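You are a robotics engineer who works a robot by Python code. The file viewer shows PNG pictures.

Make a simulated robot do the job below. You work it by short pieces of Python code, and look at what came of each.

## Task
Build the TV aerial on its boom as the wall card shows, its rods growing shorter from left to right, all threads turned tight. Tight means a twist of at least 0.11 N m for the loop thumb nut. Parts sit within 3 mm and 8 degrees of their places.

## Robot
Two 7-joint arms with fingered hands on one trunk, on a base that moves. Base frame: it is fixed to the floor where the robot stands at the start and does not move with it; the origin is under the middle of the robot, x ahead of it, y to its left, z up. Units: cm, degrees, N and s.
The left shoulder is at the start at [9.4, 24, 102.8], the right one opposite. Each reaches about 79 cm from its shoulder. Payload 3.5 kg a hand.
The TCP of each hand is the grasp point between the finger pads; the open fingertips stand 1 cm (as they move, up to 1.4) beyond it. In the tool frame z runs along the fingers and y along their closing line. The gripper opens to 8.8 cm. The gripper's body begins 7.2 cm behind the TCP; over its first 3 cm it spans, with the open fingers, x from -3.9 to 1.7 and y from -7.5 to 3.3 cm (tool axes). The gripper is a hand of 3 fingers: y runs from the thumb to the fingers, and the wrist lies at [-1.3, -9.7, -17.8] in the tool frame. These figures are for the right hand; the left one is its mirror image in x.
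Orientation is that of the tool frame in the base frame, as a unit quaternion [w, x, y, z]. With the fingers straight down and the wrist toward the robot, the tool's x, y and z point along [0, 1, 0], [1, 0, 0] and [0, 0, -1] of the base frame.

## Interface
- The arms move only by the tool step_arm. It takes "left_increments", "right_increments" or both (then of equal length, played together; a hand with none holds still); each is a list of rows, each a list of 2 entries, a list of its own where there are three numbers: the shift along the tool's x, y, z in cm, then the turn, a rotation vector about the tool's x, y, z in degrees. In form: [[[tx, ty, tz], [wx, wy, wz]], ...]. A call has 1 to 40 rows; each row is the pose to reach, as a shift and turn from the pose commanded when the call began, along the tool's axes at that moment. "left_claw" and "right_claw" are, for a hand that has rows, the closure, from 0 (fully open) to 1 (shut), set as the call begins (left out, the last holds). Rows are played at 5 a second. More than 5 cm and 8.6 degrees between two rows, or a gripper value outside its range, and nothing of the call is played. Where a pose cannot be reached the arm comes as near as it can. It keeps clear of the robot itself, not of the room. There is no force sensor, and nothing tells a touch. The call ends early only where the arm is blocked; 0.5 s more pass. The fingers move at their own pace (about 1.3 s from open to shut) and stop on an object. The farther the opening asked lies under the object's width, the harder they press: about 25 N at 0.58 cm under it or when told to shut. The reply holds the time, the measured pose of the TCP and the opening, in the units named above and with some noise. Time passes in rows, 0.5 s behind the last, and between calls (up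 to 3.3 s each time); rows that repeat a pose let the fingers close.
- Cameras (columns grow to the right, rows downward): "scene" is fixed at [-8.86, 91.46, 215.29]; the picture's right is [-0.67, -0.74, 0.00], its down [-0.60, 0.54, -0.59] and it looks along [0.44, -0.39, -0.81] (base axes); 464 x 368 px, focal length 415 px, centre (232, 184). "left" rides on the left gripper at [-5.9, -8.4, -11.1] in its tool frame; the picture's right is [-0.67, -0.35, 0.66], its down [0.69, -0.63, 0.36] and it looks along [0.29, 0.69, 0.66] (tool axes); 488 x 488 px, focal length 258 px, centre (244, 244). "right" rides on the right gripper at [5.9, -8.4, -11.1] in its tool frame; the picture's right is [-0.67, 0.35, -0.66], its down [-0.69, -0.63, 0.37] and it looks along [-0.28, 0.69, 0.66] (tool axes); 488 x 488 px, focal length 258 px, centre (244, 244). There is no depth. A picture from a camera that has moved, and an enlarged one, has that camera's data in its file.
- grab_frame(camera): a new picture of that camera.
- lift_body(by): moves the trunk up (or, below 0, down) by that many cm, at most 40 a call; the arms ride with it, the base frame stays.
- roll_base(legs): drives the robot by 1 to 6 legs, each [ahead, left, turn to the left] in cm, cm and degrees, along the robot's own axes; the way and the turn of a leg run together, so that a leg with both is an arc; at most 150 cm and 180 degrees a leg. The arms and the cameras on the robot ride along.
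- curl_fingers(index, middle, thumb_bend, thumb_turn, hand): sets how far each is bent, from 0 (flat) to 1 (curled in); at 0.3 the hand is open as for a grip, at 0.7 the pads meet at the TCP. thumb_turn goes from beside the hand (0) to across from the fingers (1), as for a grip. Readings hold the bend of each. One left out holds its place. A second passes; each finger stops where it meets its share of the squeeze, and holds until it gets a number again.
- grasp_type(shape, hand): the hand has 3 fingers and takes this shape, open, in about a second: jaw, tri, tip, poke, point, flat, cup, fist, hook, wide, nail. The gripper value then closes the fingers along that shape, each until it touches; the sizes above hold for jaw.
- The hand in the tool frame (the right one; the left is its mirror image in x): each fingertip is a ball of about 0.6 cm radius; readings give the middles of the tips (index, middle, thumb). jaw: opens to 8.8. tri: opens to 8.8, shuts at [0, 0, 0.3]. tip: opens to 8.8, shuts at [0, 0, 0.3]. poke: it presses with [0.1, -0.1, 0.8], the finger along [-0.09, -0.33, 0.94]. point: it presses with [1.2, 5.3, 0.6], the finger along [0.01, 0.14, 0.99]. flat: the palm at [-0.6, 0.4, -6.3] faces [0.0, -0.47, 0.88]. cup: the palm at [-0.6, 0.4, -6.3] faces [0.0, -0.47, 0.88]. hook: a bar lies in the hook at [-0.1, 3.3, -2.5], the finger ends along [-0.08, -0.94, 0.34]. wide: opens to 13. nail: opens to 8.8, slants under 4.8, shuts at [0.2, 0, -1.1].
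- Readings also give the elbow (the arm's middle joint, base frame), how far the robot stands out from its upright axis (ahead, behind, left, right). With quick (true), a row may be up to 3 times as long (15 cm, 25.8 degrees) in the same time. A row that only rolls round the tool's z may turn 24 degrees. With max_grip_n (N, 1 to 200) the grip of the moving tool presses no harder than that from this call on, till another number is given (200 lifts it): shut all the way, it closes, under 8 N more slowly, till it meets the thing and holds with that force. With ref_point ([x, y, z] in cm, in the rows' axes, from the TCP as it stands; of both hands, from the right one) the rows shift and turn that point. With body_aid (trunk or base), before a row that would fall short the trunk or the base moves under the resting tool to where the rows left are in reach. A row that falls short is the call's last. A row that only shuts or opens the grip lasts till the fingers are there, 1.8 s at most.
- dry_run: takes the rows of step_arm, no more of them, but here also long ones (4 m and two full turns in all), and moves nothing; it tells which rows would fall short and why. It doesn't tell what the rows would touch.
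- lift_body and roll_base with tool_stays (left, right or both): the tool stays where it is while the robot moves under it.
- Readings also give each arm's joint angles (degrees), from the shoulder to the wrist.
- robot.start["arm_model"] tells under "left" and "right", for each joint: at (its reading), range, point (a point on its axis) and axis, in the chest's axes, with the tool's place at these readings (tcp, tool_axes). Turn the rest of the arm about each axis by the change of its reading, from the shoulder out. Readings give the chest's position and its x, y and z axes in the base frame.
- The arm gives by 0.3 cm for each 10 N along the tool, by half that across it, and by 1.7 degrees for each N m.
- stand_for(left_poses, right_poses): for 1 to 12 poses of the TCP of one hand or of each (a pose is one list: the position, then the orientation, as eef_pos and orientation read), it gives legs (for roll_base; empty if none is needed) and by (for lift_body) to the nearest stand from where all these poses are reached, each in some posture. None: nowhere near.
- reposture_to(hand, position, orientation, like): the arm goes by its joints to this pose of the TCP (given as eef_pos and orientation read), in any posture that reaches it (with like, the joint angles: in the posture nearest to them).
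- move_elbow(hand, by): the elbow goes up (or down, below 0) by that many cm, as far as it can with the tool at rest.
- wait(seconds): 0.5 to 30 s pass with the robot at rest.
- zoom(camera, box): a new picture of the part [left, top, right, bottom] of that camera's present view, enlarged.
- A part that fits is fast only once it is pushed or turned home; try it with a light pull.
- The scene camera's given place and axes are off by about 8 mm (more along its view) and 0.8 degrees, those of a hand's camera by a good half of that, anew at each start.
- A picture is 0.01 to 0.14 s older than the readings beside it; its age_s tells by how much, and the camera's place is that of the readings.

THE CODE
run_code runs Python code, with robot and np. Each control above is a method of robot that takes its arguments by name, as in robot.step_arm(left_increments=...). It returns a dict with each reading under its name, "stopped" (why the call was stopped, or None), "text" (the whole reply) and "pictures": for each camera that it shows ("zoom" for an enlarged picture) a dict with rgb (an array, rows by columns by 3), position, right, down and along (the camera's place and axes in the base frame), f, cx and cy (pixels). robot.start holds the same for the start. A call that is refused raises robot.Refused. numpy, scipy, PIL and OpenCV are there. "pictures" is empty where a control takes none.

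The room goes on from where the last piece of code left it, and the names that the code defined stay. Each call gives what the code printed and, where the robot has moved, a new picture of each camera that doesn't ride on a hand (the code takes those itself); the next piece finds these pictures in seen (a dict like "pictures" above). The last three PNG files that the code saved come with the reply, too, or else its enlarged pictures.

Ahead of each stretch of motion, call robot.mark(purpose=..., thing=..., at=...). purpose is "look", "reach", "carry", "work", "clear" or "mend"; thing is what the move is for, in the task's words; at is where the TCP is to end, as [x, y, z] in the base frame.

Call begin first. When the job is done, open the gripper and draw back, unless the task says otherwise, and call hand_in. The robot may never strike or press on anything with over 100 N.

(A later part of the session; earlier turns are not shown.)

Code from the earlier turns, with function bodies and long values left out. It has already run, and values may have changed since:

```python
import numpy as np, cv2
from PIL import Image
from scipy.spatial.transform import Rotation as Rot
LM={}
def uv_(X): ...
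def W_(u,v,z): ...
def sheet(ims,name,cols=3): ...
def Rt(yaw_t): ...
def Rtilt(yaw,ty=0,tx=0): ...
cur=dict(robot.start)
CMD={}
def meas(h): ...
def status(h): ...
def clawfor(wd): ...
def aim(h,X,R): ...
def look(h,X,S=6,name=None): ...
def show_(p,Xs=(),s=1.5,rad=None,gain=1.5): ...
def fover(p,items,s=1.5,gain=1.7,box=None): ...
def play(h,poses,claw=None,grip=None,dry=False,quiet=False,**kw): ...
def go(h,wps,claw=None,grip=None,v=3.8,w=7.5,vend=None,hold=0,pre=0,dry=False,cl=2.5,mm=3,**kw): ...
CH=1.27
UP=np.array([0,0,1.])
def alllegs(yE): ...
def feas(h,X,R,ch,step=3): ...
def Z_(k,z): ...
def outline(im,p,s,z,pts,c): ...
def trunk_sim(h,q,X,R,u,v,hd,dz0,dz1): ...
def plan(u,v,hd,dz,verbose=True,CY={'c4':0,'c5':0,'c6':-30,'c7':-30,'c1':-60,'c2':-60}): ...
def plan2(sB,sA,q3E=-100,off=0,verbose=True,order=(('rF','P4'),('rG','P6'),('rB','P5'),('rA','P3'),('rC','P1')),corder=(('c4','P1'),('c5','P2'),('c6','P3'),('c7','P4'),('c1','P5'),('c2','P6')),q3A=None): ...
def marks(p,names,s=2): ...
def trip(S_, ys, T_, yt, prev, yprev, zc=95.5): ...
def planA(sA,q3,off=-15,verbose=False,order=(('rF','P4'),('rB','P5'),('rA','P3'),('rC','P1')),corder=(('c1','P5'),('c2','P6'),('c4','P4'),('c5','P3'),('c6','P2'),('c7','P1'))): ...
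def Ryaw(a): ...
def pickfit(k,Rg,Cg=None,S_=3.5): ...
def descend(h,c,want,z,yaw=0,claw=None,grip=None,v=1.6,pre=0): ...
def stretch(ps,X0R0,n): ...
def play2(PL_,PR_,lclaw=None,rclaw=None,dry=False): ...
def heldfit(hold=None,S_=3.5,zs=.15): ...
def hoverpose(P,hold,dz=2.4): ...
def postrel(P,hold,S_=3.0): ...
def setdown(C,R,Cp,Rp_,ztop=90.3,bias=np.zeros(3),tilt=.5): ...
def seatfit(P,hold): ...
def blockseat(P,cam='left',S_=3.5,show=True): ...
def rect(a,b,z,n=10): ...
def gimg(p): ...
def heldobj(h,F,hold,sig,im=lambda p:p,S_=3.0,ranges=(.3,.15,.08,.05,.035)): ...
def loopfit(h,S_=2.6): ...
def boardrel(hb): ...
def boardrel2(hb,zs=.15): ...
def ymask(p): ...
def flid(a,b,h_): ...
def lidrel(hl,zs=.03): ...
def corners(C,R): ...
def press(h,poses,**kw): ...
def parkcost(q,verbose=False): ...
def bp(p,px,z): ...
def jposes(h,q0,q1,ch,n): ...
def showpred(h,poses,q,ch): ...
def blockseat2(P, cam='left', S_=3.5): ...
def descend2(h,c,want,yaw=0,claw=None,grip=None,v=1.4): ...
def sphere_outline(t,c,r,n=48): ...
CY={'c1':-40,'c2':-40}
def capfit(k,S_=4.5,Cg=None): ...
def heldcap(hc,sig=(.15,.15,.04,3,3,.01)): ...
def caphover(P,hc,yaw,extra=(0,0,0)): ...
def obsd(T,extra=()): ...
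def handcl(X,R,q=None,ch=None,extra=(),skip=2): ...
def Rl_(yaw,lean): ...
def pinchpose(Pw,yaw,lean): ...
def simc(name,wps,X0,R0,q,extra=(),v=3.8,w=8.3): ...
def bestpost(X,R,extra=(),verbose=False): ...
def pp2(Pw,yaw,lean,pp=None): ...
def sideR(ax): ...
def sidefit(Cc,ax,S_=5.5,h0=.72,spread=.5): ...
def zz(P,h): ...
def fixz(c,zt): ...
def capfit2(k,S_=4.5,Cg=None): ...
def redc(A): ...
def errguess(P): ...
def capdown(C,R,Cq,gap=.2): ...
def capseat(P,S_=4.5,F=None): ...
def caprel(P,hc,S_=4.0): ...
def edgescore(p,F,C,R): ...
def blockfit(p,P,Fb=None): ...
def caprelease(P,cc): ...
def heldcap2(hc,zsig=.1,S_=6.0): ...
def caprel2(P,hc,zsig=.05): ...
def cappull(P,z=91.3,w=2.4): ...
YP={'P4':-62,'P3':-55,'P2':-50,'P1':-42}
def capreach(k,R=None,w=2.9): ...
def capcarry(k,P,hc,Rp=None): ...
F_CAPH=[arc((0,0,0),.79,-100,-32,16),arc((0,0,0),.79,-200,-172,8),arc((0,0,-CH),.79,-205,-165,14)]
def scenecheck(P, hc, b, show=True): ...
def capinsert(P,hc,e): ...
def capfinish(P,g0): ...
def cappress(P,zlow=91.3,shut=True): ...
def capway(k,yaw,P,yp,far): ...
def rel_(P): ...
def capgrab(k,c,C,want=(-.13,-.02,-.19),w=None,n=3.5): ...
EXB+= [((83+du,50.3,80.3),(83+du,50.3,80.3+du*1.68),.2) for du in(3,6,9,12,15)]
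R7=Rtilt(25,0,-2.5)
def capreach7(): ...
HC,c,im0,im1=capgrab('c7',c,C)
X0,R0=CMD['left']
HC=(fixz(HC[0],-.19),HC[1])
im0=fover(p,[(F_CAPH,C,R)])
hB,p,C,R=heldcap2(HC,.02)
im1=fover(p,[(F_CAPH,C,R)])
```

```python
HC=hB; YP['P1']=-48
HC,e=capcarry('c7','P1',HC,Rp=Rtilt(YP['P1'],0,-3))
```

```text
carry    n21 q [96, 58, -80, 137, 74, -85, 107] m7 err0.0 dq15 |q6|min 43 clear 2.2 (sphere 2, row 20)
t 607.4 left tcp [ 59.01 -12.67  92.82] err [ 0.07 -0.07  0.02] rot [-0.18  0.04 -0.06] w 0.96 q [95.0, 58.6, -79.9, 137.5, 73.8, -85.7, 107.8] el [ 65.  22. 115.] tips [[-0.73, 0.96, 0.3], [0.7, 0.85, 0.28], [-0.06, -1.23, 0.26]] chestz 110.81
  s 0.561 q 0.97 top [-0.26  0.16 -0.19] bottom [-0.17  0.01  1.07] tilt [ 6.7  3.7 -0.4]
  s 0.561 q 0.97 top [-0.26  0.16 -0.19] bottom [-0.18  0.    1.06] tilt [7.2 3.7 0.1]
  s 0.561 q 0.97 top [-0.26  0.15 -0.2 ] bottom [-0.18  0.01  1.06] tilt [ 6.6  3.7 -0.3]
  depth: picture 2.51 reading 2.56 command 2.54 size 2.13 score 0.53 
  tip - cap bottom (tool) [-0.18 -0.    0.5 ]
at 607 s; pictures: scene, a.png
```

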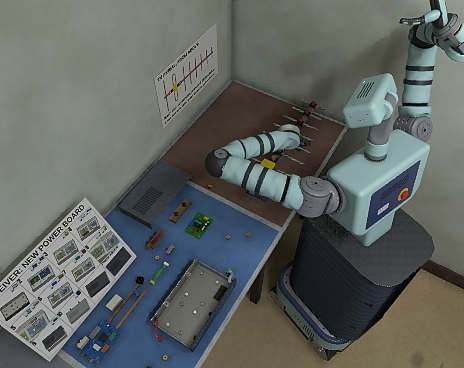

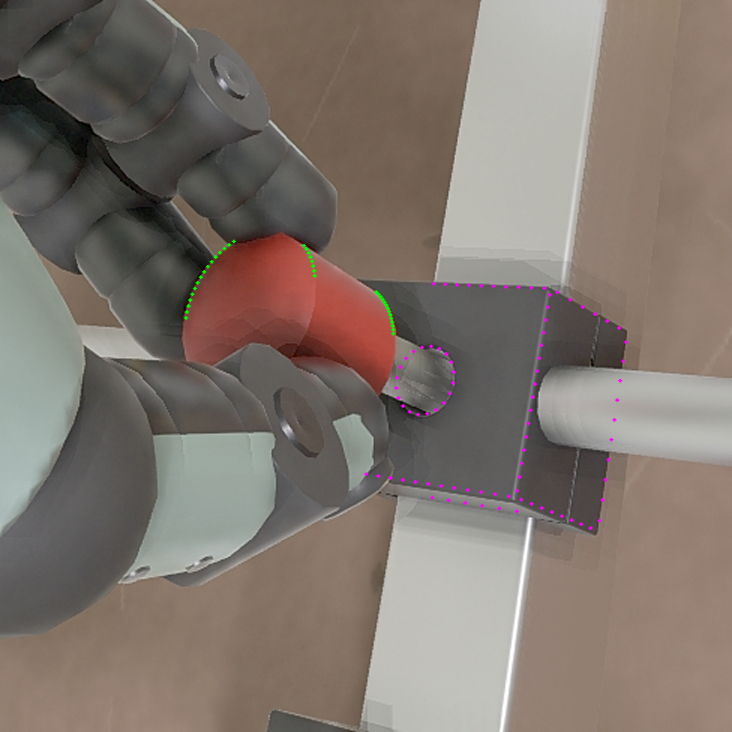

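```python
X0,R0=CMD['left']; R1=R0@Rot.from_rotvec(np.radians([-1.5,-2.2,0])).as_matrix(); bot=HC[0]-HC[1][:,2]*CH
print('cap axis before/after',uv_(R0@HC[1][:,2]),uv_(R1@HC[1][:,2]))
d=R0@e; d[2]=-.25
r=play('left',[(X0+R0@bot-R1@bot+d*[.9,.9,1],R1)])
HC,e,im0=caprel2('P1',HC,.02); print('world offset',uv_(R1@e))
Image.fromarray(im0).save('a.png')
```

```text
cap axis before/after [-0.   -0.09  1.  ] [ 0.01 -0.05  1.  ]
t 608.0 left tcp [ 58.83 -12.65  92.55] err [-0.01  0.04  0.01] rot [ 0.35 -0.01 -0.29] w 0.96 q [92.9, 59.5, -79.1, 138.2, 71.0, -83.4, 107.9] el [ 65.  22. 114.] tips [[-0.73, 0.96, 0.3], [0.7, 0.85, 0.28], [-0.06, -1.23, 0.26]] chestz 110.81
  s 0.554 q 0.97 top [-0.26  0.17 -0.19] bottom [-0.18  0.    1.06] tilt [7.4 3.8 0.1]
  s 0.554 q 0.95 top [-0.26  0.16 -0.19] bottom [-0.17  0.01  1.06] tilt [ 7.2  3.8 -0.4]
  s 0.553 q 0.97 top [-0.26  0.16 -0.19] bottom [-0.18  0.01  1.06] tilt [ 6.9  3.7 -0. ]
  depth: picture 2.41 reading 2.29 command 2.28 size 1.98 score 0.52 
  tip - cap bottom (tool) [0.04 0.02 0.29]
world offset [ 0.05 -0.02 -0.29]
at 608 s; pictures: scene, a.png
```

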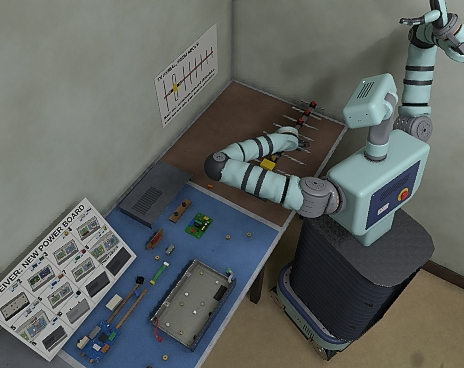

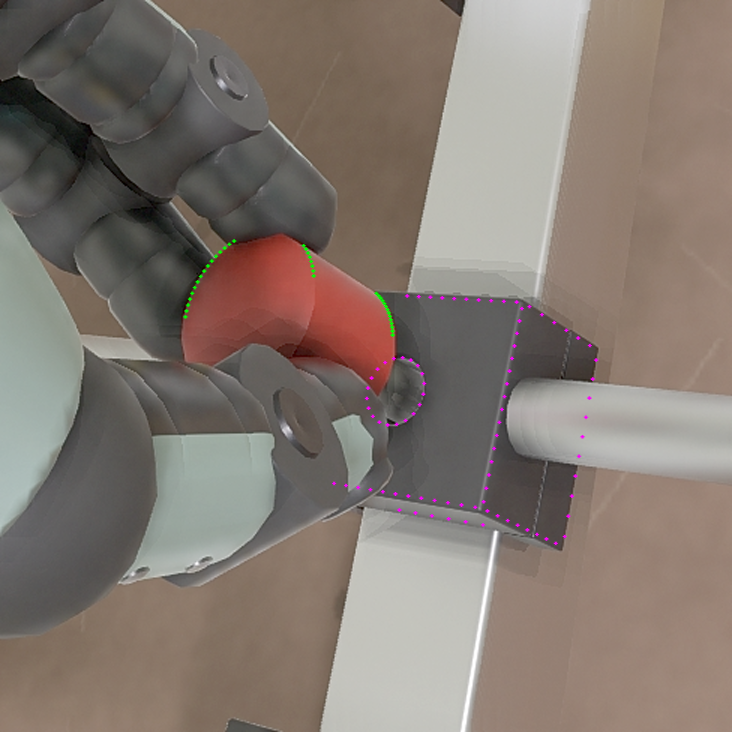

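```python
X0,R0=CMD['left']; d=R0@e; dz=-d[2]+.97-.25; d[2]=0; d*=.5; c0=cur['chest axes'][2][0]; e0=meas('left')[0][2]-X0[2]
r=play('left',[(X0+d-UP*.1,R0),(X0+d-UP*dz*.55,R0),(X0+d-UP*dz,R0)]); lag=meas('left')[0][2]-CMD['left'][0][2]-e0; load=c0-cur['chest axes'][2][0]; print(lag,load)
if lag<.22 and load<.0009:
    X0,R0=CMD['left']; Rv=Rt(YP['P1']); Cw=X0+R0@(HC[0]-HC[1][:,2]*CH*.7); Xe=np.r_[(Cw+Rv@np.array([0,.05,0]))[:2],92.98]
    Rm_=R0@Rot.from_rotvec(Rot.from_matrix(R0.T@Rv).as_rotvec()*.5).as_matrix()
    robot.mark(purpose='work',thing='red cap',at=[float(v) for v in Z_('P1',92.4)])
    r=play('left',[(X0,R0),(X0+(Xe-X0)*.55,Rm_),(Xe,Rv)],claw=clawfor(2.4))
    gap,Cc,p,im=capseat('P1')
else: HC,e,im=caprel2('P1',HC,.1)
Image.fromarray(im).save('a.png')
```

```text
t 609.1 left tcp [ 58.89 -12.67  91.48] err [ 0.02  0.03 -0.04] rot [ 0.35 -0.01 -0.29] w 0.97 q [92.9, 59.3, -80.5, 138.2, 69.1, -82.9, 108.5] el [ 65.  22. 113.] tips [[-0.72, 0.98, 0.22], [0.7, 0.85, 0.28], [-0.06, -1.23, 0.26]] chestz 110.54
-0.05726849948108281 -0.003699999999999981
t 611.0 left tcp [ 58.95 -12.95  92.89] err [ 0.15  0.01 -0.09] rot [-0.21  0.14 -0.17] w 2.38 q [98.1, 57.6, -80.6, 135.4, 78.9, -84.9, 106.4] el [ 65.  21. 116.] tips [[-0.72, 1.7, 0.39], [0.69, 1.8, 0.33], [0.09, -1.95, 0.17]] chestz 110.53
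P1 block [ 58.87 -12.88  90.26] q 0.49 cap off [-0.    0.01] gap 0.13 q 0.56 cap in tool [ 0.01 -0.14  1.23]
at 611 s; pictures: scene, a.png
```

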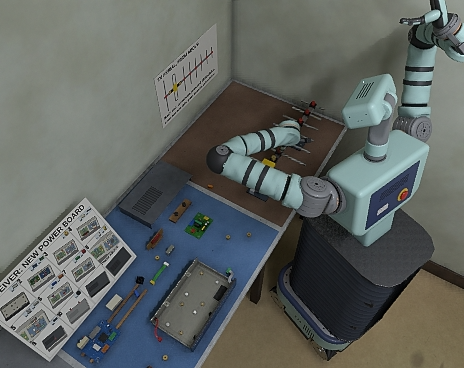

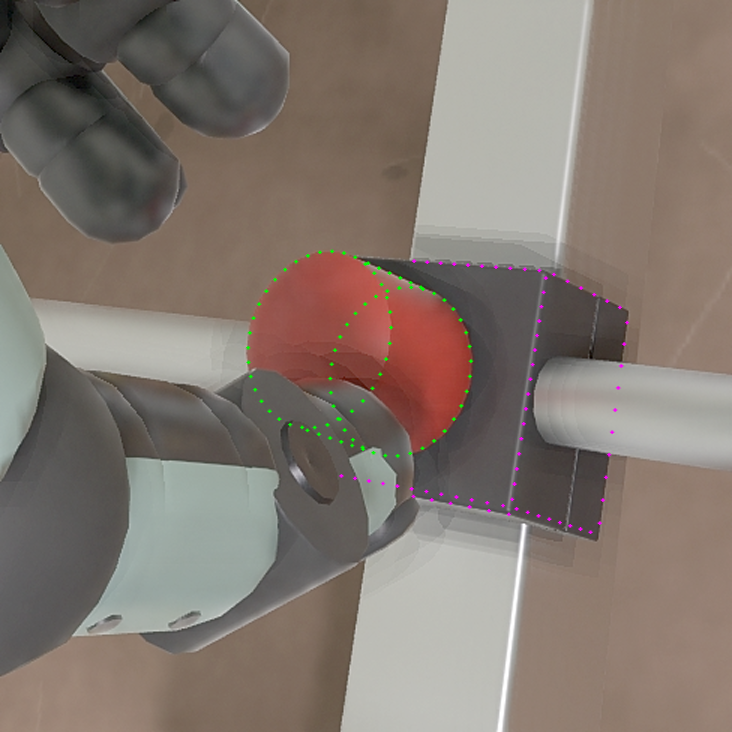

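```python
import inspect
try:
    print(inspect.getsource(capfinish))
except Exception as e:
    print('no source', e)
print(gap)
ok=capfinish('P1',gap)
print(ok)
print(status())
```

```text
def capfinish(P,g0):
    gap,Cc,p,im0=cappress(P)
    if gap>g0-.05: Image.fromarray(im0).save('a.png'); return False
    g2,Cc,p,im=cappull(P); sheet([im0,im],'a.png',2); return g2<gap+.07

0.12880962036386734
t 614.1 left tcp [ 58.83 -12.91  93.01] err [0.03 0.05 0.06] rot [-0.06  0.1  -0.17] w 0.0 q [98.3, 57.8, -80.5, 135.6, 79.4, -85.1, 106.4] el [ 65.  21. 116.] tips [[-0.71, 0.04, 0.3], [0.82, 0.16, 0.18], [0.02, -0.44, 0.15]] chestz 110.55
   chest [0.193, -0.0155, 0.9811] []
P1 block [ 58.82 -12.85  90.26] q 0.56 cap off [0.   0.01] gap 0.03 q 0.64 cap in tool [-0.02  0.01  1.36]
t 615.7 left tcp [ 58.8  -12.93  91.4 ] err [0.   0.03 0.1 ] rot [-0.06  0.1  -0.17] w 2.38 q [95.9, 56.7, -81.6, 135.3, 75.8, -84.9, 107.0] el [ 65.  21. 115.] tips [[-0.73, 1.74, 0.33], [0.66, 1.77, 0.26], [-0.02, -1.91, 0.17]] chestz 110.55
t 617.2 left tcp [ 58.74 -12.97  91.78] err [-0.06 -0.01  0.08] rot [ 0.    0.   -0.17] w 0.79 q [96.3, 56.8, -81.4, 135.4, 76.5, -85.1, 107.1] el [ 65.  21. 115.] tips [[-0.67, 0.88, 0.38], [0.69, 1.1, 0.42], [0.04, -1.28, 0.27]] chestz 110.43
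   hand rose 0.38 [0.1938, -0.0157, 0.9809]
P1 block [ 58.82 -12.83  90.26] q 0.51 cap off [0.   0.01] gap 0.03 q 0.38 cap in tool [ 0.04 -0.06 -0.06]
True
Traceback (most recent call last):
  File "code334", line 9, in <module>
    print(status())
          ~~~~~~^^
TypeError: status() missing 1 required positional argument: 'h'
at 617 s; pictures: scene, a.png
```

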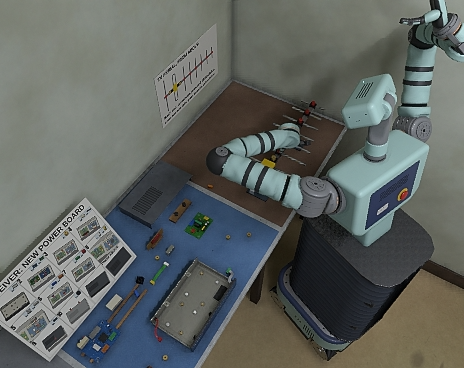

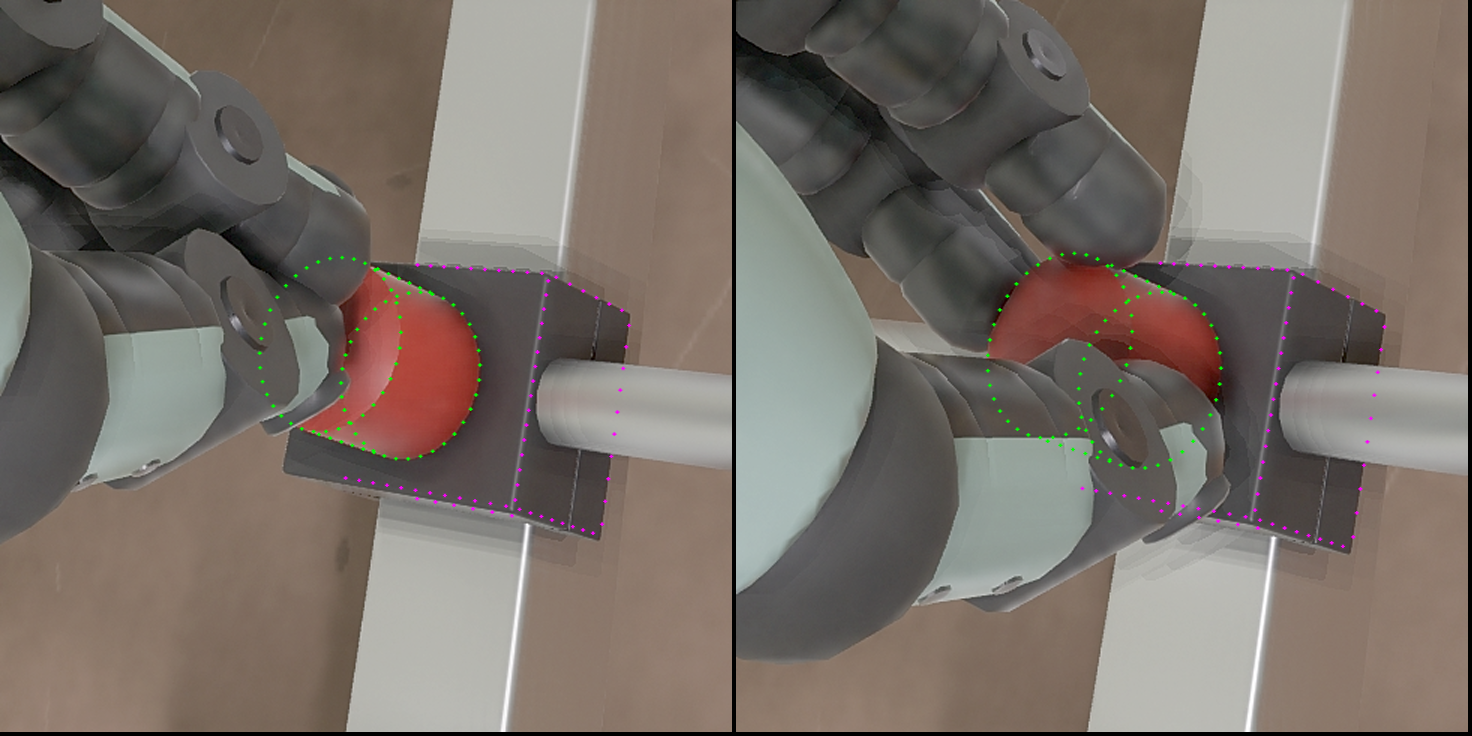

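```python
p=robot.grab_frame(camera='left')['pictures']['left']
Image.fromarray(p['rgb']).resize((976,976),Image.LANCZOS).save('a.png')
print(p['position'],p['along'])
```

```text
[ 49.72   4.18 102.7 ] [ 0.74 -0.11 -0.66]
at 617 s; pictures: a.png
```

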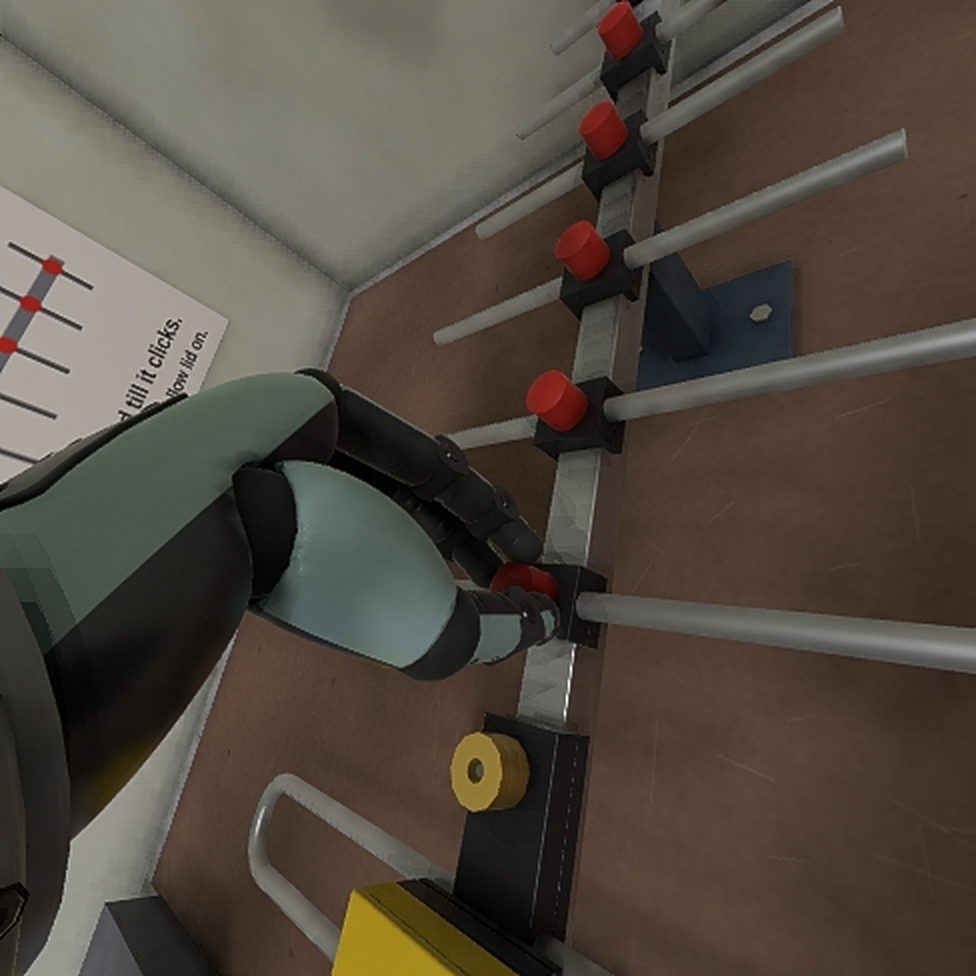

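```python
ims=[]
for P,S in (('P2',4.5),('P3',4.5),('P4',4.2),('P5',3.5)):
    try:
        g,Cc,p,im=capseat(P,S); ims.append(im)
    except Exception as e: print(P,e)
sheet(ims,'a.png',2)
```

```text
P2 block [ 58.81 -19.25  90.26] q 0.45 cap off [-0.  0.] gap 0.06 q 0.73 cap in tool [-4.29  4.71 -0.08]
   AMBIGUOUS 0.43380368 0.40290433 [-0.28  0.   -0.  ]
P3 block [ 58.87 -25.68  90.26] q 0.43 cap off [-0.03 -0.02] gap 0.06 q 0.63 cap in tool [-8.6   9.5  -0.07]
   AMBIGUOUS 0.47820142 0.44515693 [-0.27 -0.    0.  ]
P4 block [ 58.88 -32.19  90.26] q 0.48 cap off [-0.02 -0.01] gap 0.02 q 0.57 cap in tool [-12.95  14.34  -0.02]
   AMBIGUOUS 0.5000539 0.47262135 [-0.23  0.01 -0.  ]
P5 block [ 58.84 -38.64  90.26] q 0.50 cap off [0. 0.] gap 0.04 q 0.46 cap in tool [-17.29  19.09  -0.03]
at 617 s; pictures: a.png
```

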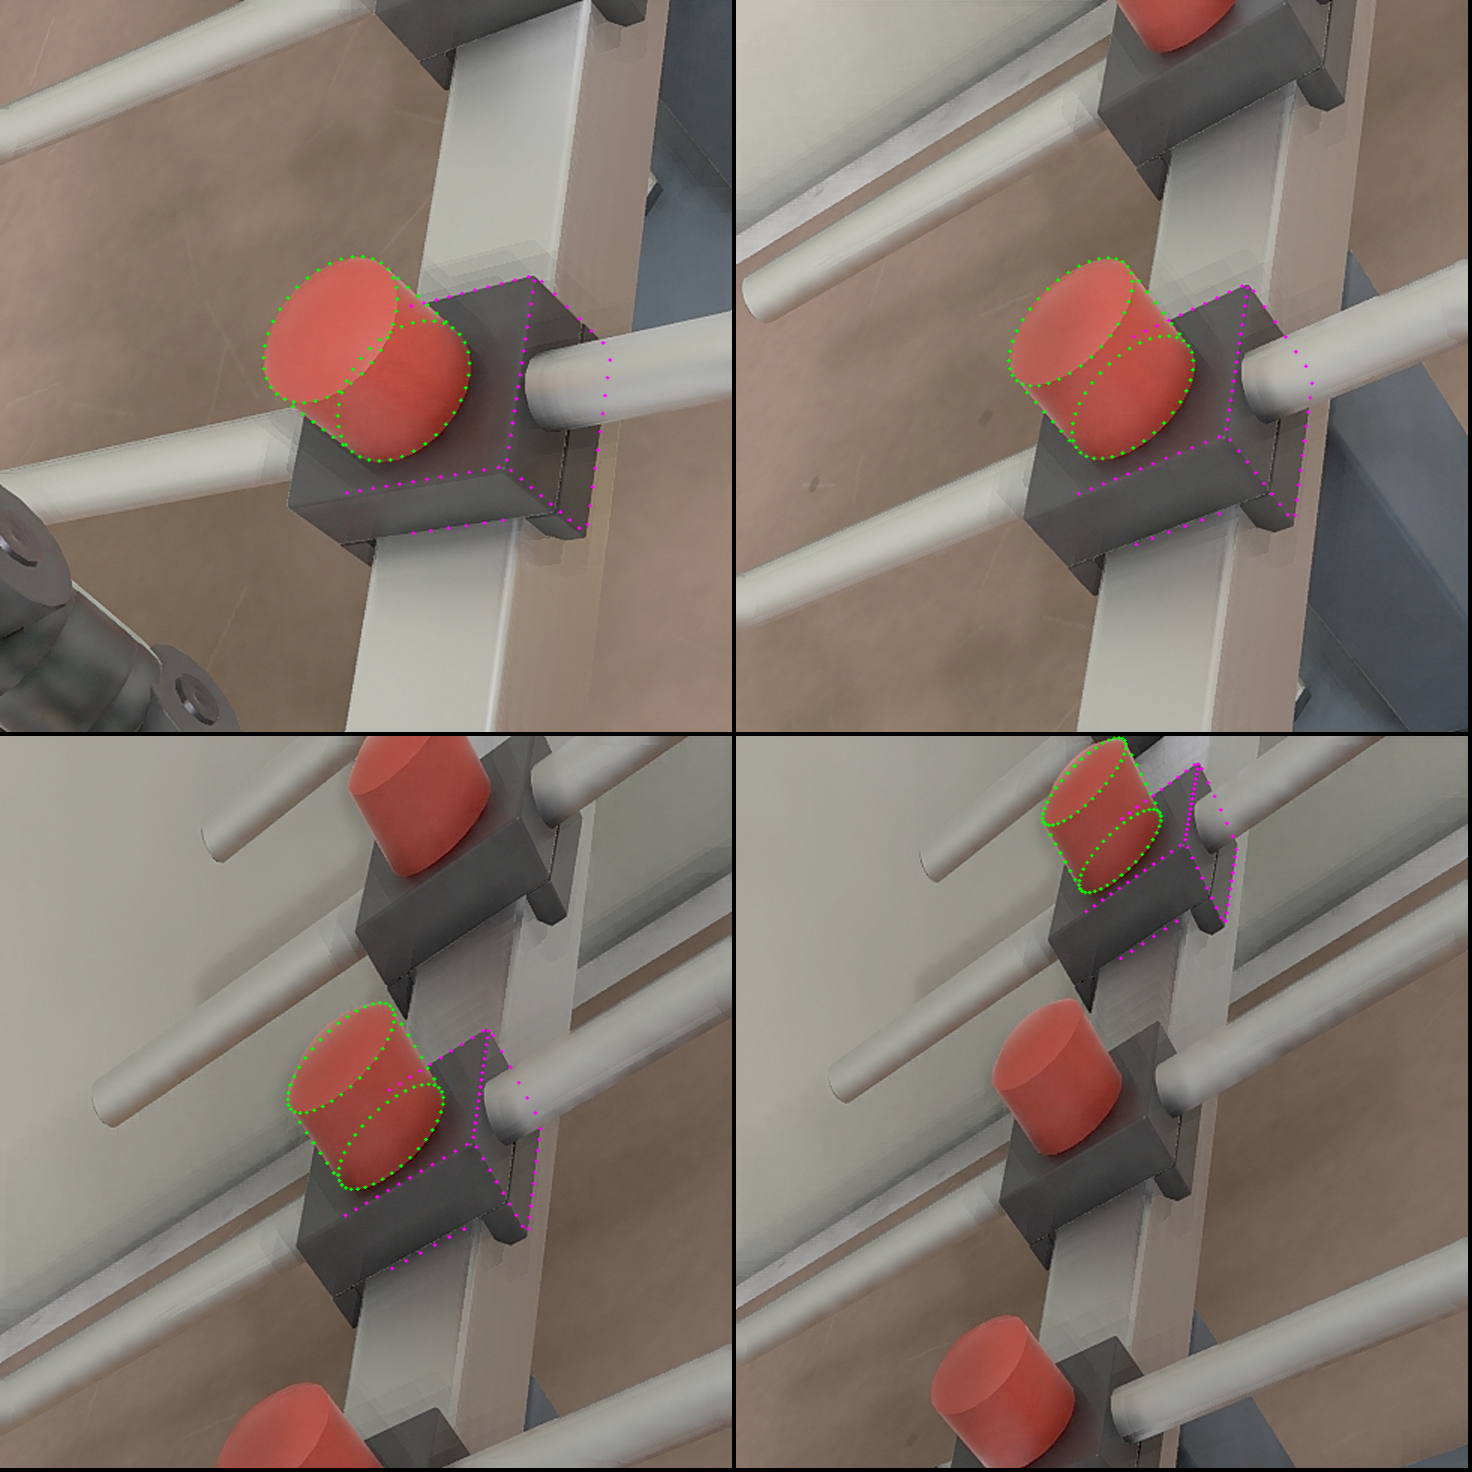

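```python
X0,R0=CMD['left']; print(uv_(X0))
pc=robot.grab_frame(camera='left')['pictures']['left']
Xm,Rm=meas('left')
def pix(X,R,P):
    pos=X+R@(Rm.T@(np.array(pc['position'])-Xm)); ax=[R@(Rm.T@np.array(pc[k])) for k in('right','down','along')]
    d=P-pos; return np.round([244+258*d@ax[0]/(d@ax[2]),244+258*d@ax[1]/(d@ax[2])])
for (u,v,z,yaw) in((58.8,-12.95,91.7,-48),(58.8,-12.95,96.5,-48),(58.8,-12.95,98,-48),(60,-12,98,-48),(62,-10,99,-48),(66,-6,100,-48),(72,0,100,-48),(72,0,103,-55)):
    print((u,v,z,yaw),[tuple(pix(W_(u,v,z),Rt(yaw),Z_(P,91))) for P in('P0','P1','P5','P6')])
```

```text
[ 58.8  -12.96  91.7 ]
(58.8, -12.95, 91.7, -48) [(np.float64(156.0), np.float64(859.0)), (np.float64(255.0), np.float64(297.0)), (np.float64(304.0), np.float64(16.0)), (np.float64(312.0), np.float64(-24.0))]
(58.8, -12.95, 96.5, -48) [(np.float64(247.0), np.float64(734.0)), (np.float64(297.0), np.float64(313.0)), (np.float64(328.0), np.float64(60.0)), (np.float64(333.0), np.float64(21.0))]
(58.8, -12.95, 98, -48) [(np.float64(266.0), np.float64(708.0)), (np.float64(308.0), np.float64(316.0)), (np.float64(334.0), np.float64(71.0)), (np.float64(338.0), np.float64(33.0))]
(60, -12, 98, -48) [(np.float64(288.0), np.float64(706.0)), (np.float64(324.0), np.float64(305.0)), (np.float64(345.0), np.float64(59.0)), (np.float64(349.0), np.float64(21.0))]
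(62, -10, 99, -48) [(np.float64(340.0), np.float64(674.0)), (np.float64(358.0), np.float64(282.0)), (np.float64(369.0), np.float64(43.0)), (np.float64(372.0), np.float64(6.0))]
(66, -6, 100, -48) [(np.float64(441.0), np.float64(620.0)), (np.float64(425.0), np.float64(231.0)), (np.float64(415.0), np.float64(1.0)), (np.float64(414.0), np.float64(-34.0))]
(72, 0, 100, -48) [(np.float64(632.0), np.float64(539.0)), (np.float64(538.0), np.float64(131.0)), (np.float64(488.0), np.float64(-84.0)), (np.float64(482.0), np.float64(-116.0))]
(72, 0, 103, -55) [(np.float64(626.0), np.float64(477.0)), (np.float64(498.0), np.float64(150.0)), (np.float64(431.0), np.float64(-20.0)), (np.float64(422.0), np.float64(-44.0))]
at 617 s; pictures: none, as the robot has not moved
```

```python
Xt=W_(58.8,-12.95,97.5)
robot.mark(purpose='clear',thing='red cap on the second rod',at=[float(a) for a in Xt])
r=go('left',[(Xt,R0,0)],claw=clawfor(3.2),grip=10,v=2.2,pre=2)
ims=[]
for P,S in (('P1',4.5),('P4',4.5),('P5',4.5),('P6',3.6)):
    try:
        g,Cc,p,im=capseat(P,S); ims.append(im)
    except Exception as e: print(P,e)
sheet(ims,'a.png',2)
p=robot.grab_frame(camera='left')['pictures']['left']
Image.fromarray(p['rgb']).resize((976,976),Image.LANCZOS).save('b.png')
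```

```text
t 620.0 left tcp [ 58.91 -12.96  97.5 ] err [ 0.11 -0.01  0.  ] rot [-0.06  0.1  -0.17] w 3.09 q [104.3, 60.2, -77.2, 135.0, 89.0, -85.4, 103.7] el [ 64.  22. 119.] tips [[-0.73, 2.22, 0.31], [0.78, 2.22, 0.3], [0.02, -2.26, 0.32]] chestz 110.47
P1 block [ 58.81 -12.88  90.26] q 0.57 cap off [-0.    0.01] gap 0.05 q 0.70 cap in tool [-0.02 -0.05  5.84]
P4 block [ 58.86 -32.33  90.26] q 0.50 cap off [-0.  0.] gap 0.02 q 0.61 cap in tool [-13.05  14.41   5.9 ]
P5 block [ 58.81 -38.8   90.26] q 0.52 cap off [0.02 0.01] gap 0.03 q 0.56 cap in tool [-17.4   19.19   5.9 ]
P6 block [ 58.78 -44.96  90.26] q 0.53 cap off [0.03 0.01] gap 0.05 q 0.45 cap in tool [-21.54  23.74   5.9 ]
at 620 s; pictures: scene, a.png, b.png
```

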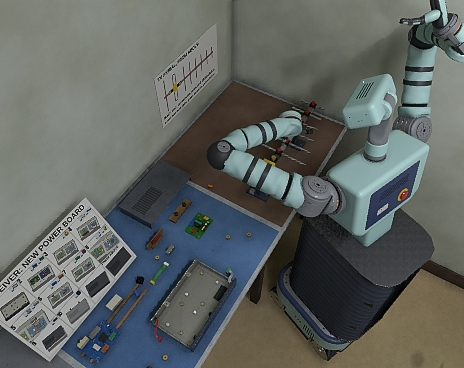

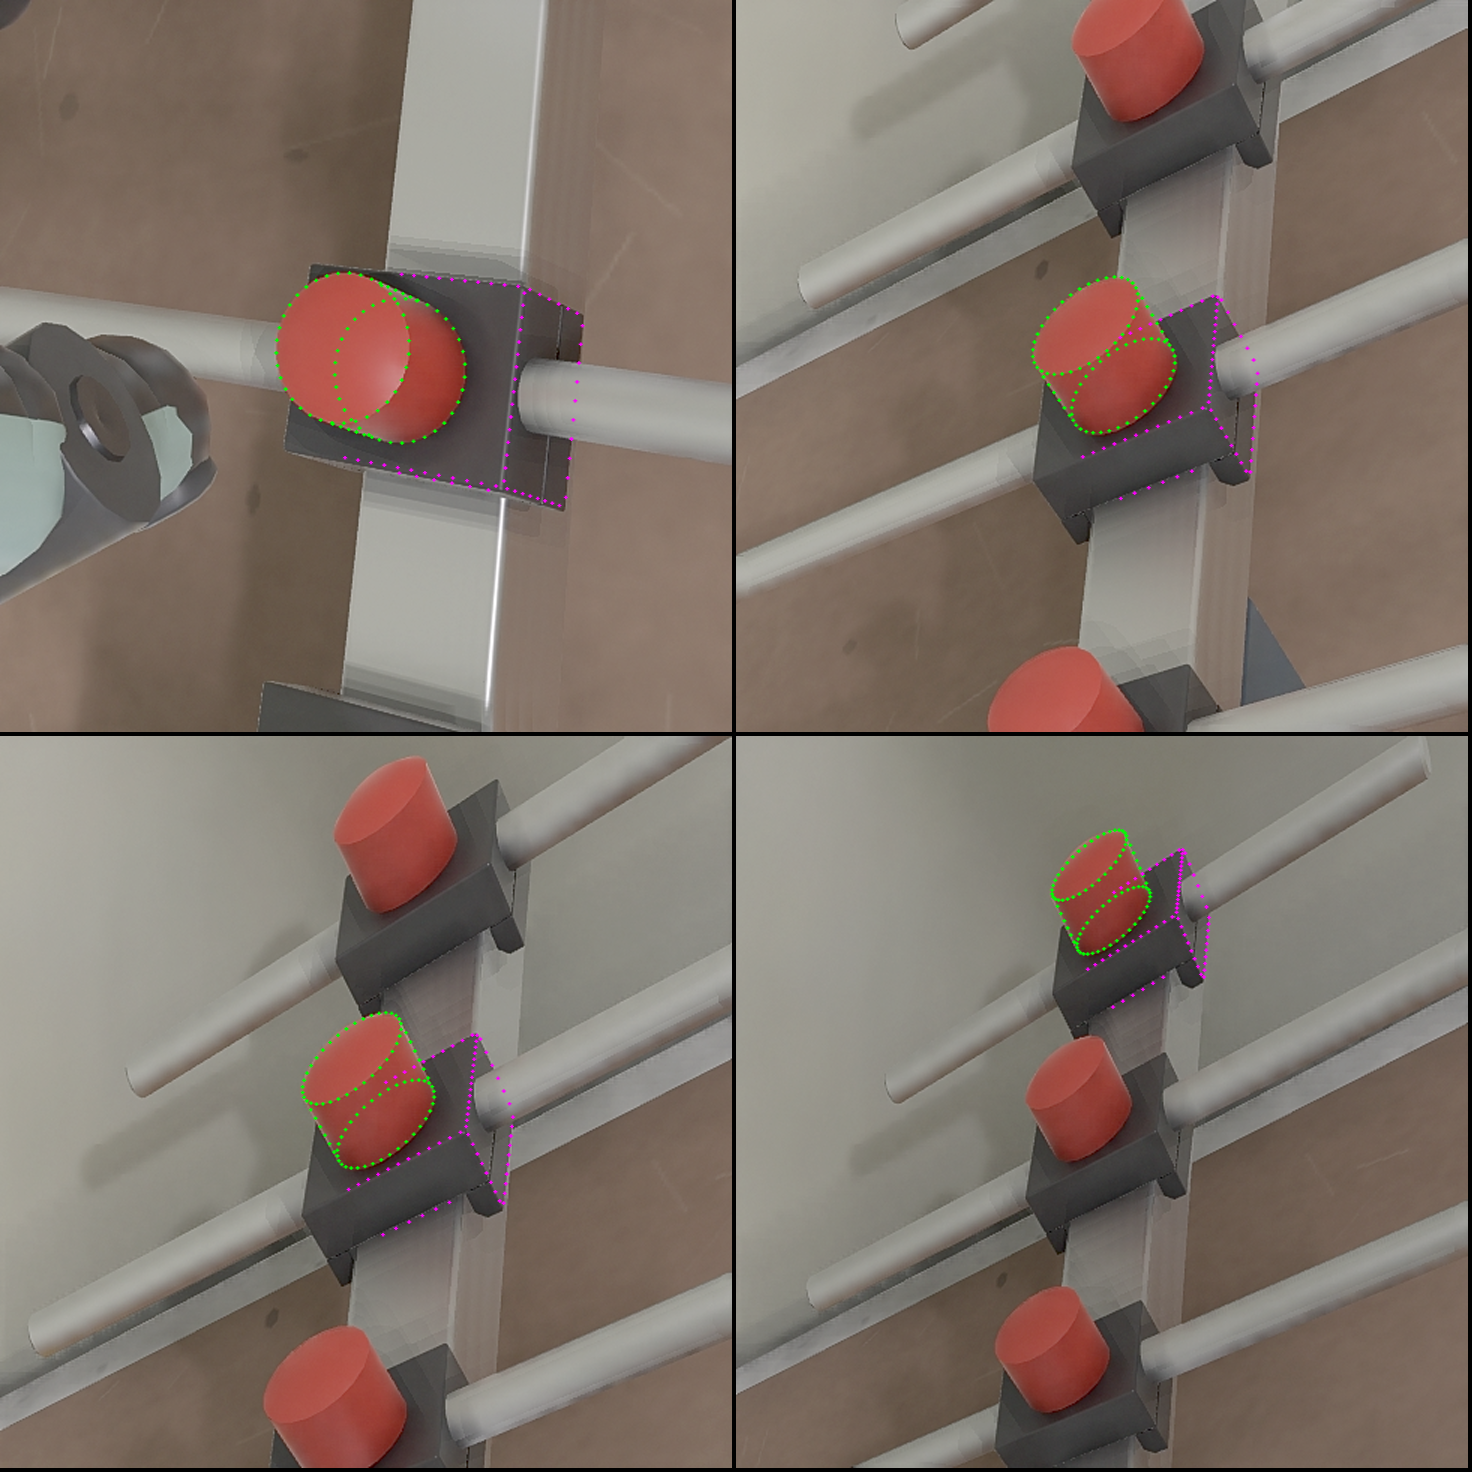

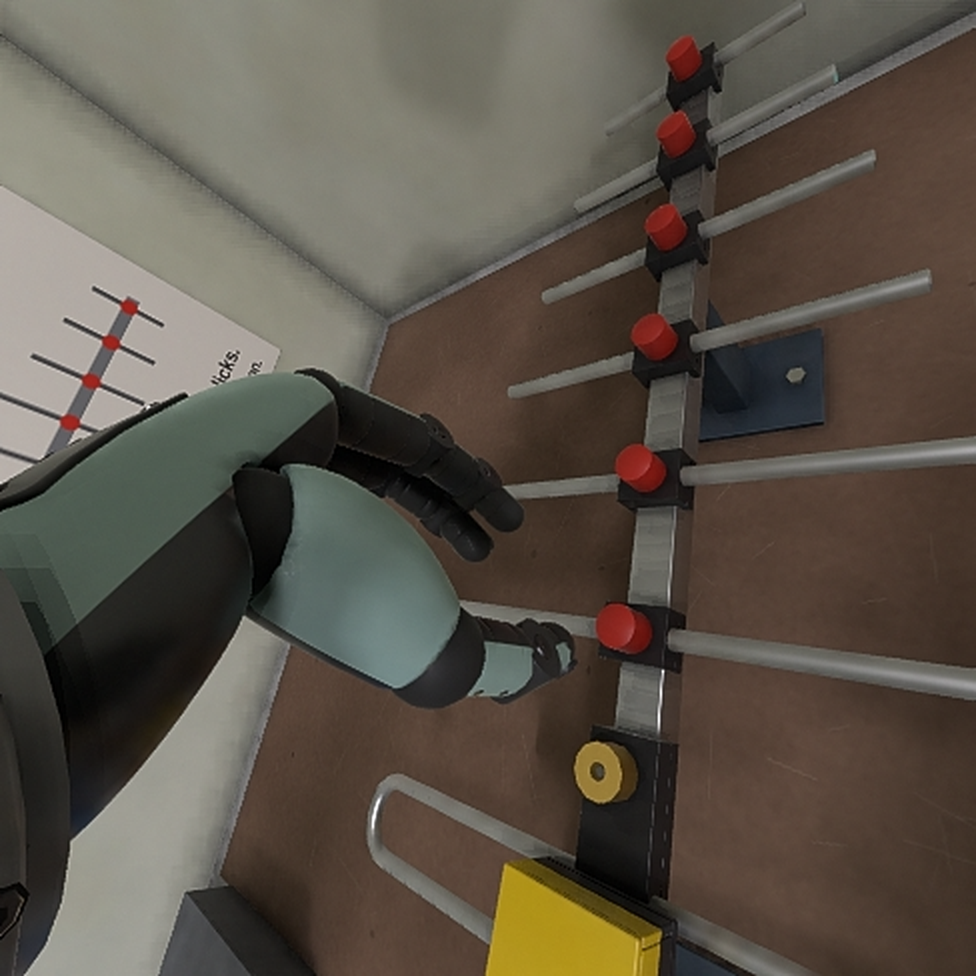

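```python
X0,R0=CMD['left']; q0=np.array(cur['left_joint angles'],float)
for name,wps in (('a',[(W_(59.5,-12.5,101),Rt(-48),3),(W_(74,2,106),Rt(-30),0)]),
                 ('b',[(W_(59.5,-12.5,101),Rt(-48),3),(W_(72,14,106),Rt(-10),0)]),
                 ('c',[(W_(59.5,-12.5,101),Rt(-48),3),(W_(76,-4,106),Rt(-40),0)]),
                 ('d',[(W_(72,-3,108),Rt(-35),0)]),
                 ('e',[(W_(74,8,108),Rt(-20),0)]),
                 ('f',[(W_(62,-13,112),Rt(-48),0)])):
    try:
        simc(name,wps,X0,R0,q0); print('   ',go('left',wps,dry=True))
    except Exception as e: print(name,e)
```

```text
a        n8 q [103, 89, -72, 120, 107, -81, 74] m10 err0.0 dq6 |q6|min 81 clear 8.8 (sphere 2, row 0)
    (8, 'pred q [103, 89, -72, 120, 107, -81, 74] m10 cl16.1 dq6 el[ 57.  35. 121.]', 'every row is in reach')
b        n11 q [103, 110, -75, 130, 108, -85, 84] m6 err0.0 dq6 |q6|min 85 clear 8.7 (sphere 2, row 0)
    (11, 'pred q [103, 110, -75, 130, 108, -85, 84] m6 cl16.1 dq6 el[ 48.  42. 121.]', 'every row is in reach')
c        n8 q [102, 78, -70, 109, 107, -79, 63] m10 err0.0 dq7 |q6|min 79 clear 8.7 (sphere 2, row 0)
    (8, 'pred q [102, 78, -70, 109, 107, -79, 63] m10 cl16.1 dq7 el[ 60.  30. 120.]', 'every row is in reach')
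d        n7 q [107, 82, -71, 118, 110, -85, 76] m10 err0.0 dq5 |q6|min 83 clear 7.8 (sphere 2, row 0)
    (7, 'pred q [107, 82, -71, 118, 110, -85, 76] m10 cl16.4 dq5 el[ 59.  31. 122.]', 'every row is in reach')
e        n9 q [105, 99, -73, 122, 111, -86, 78] m8 err0.0 dq7 |q6|min 83 clear 7.5 (sphere 2, row 0)
    (9, 'pred q [105, 99, -73, 122, 111, -86, 78] m8 cl16.0 dq7 el[ 53.  38. 122.]', 'every row is in reach')
f        n6 q [119, 65, -69, 119, 117, -90, 85] m11 err0.0 dq7 |q6|min 85 clear 8.6 (sphere 2, row 0)
    (6, 'pred q [119, 65, -69, 119, 117, -90, 85] m11 cl16.2 dq7 el[ 61.  23. 125.]', 'every row is in reach')
at 620 s; pictures: scene
```

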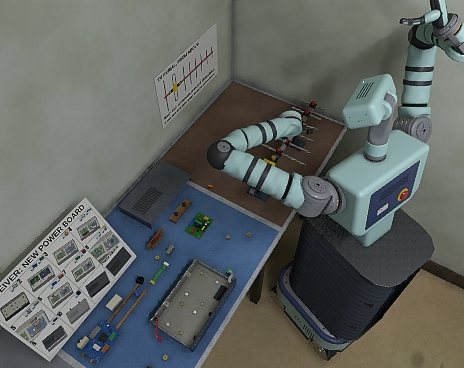

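```python
for (u,v,z,yaw) in((62,-3,113,-48),(64,0,112,-48),(64,2,112,-40),(66,4,114,-45),(66,0,116,-45),(68,2,114,-48)):
    print((u,v,z,yaw),[pix(W_(u,v,z),Rt(yaw),Z_(P,91)).tolist() for P in('P0','P1','P6')])
    simc('x',[(W_(u,v,z),Rt(yaw),0)],X0,R0,q0)
```

```text
(62, -3, 113, -48) [[407.0, 453.0], [404.0, 256.0], [402.0, 65.0]]
x        n7 q [116, 86, -65, 129, 125, -88, 74] m8 err0.0 dq7 |q6|min 83 clear 8.4 (sphere 2, row 0)
(64, 0, 112, -48) [[430.0, 425.0], [422.0, 227.0], [415.0, 38.0]]
x        n7 q [112, 93, -65, 129, 125, -85, 66] m8 err0.0 dq7 |q6|min 81 clear 8.3 (sphere 2, row 0)
(64, 2, 112, -40) [[420.0, 405.0], [443.0, 215.0], [470.0, 5.0]]
x        n8 q [114, 96, -66, 131, 125, -88, 74] m7 err0.0 dq6 |q6|min 83 clear 8.0 (sphere 2, row 0)
(66, 4, 114, -45) [[456.0, 386.0], [454.0, 203.0], [453.0, 15.0]]
x        n8 q [112, 99, -64, 125, 130, -87, 60] m8 err0.0 dq7 |q6|min 81 clear 8.2 (sphere 2, row 0)
(66, 0, 116, -45) [[459.0, 432.0], [456.0, 241.0], [455.0, 46.0]]
x        n8 q [116, 90, -65, 120, 130, -92, 67] m9 err0.0 dq7 |q6|min 83 clear 8.4 (sphere 2, row 0)
(68, 2, 114, -48) [[489.0, 414.0], [468.0, 213.0], [449.0, 25.0]]
x        n8 q [110, 94, -64, 120, 129, -86, 56] m9 err0.0 dq8 |q6|min 80 clear 8.2 (sphere 2, row 0)
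at 620 s; pictures: none, as the robot has not moved
```

```python
Xt=W_(63,-1.5,114)
robot.mark(purpose='clear',thing='TV aerial',at=[float(a) for a in Xt])
r=go('left',[(Xt,Rt(-48),0)],claw=0.0,grip=200)
p=robot.grab_frame(camera='left')['pictures']['left']
Image.fromarray(p['rgb']).resize((1220,1220),Image.LANCZOS).save('a.png')
z=robot.zoom(camera='scene',box=[190,80,360,240])['pictures']['zoom']
Image.fromarray(z['rgb']).resize((z['rgb'].shape[1]*2,z['rgb'].shape[0]*2),Image.LANCZOS).save('b.png')
s0=robot.start['pictures']['scene']['rgb']; s1=robot.grab_frame(camera='scene')['pictures']['scene']['rgb']
Image.fromarray(np.hstack([s0,s1])).resize((464*4,368*2),Image.LANCZOS).save('c.png')
```

```text
t 622.0 left tcp [ 63.03  -1.5  114.05] err [ 0.03 -0.    0.05] rot [-0.06  0.1  -0.17] w 8.15 q [116.2, 89.0, -64.0, 127.4, 128.5, -89.5, 71.2] el [ 56.  34. 124.] tips [[-0.7, 4.93, 0.33], [0.71, 4.97, 0.35], [-0.02, -4.99, 0.08]] chestz 110.47
at 624 s; pictures: scene, a.png, b.png, c.png
```

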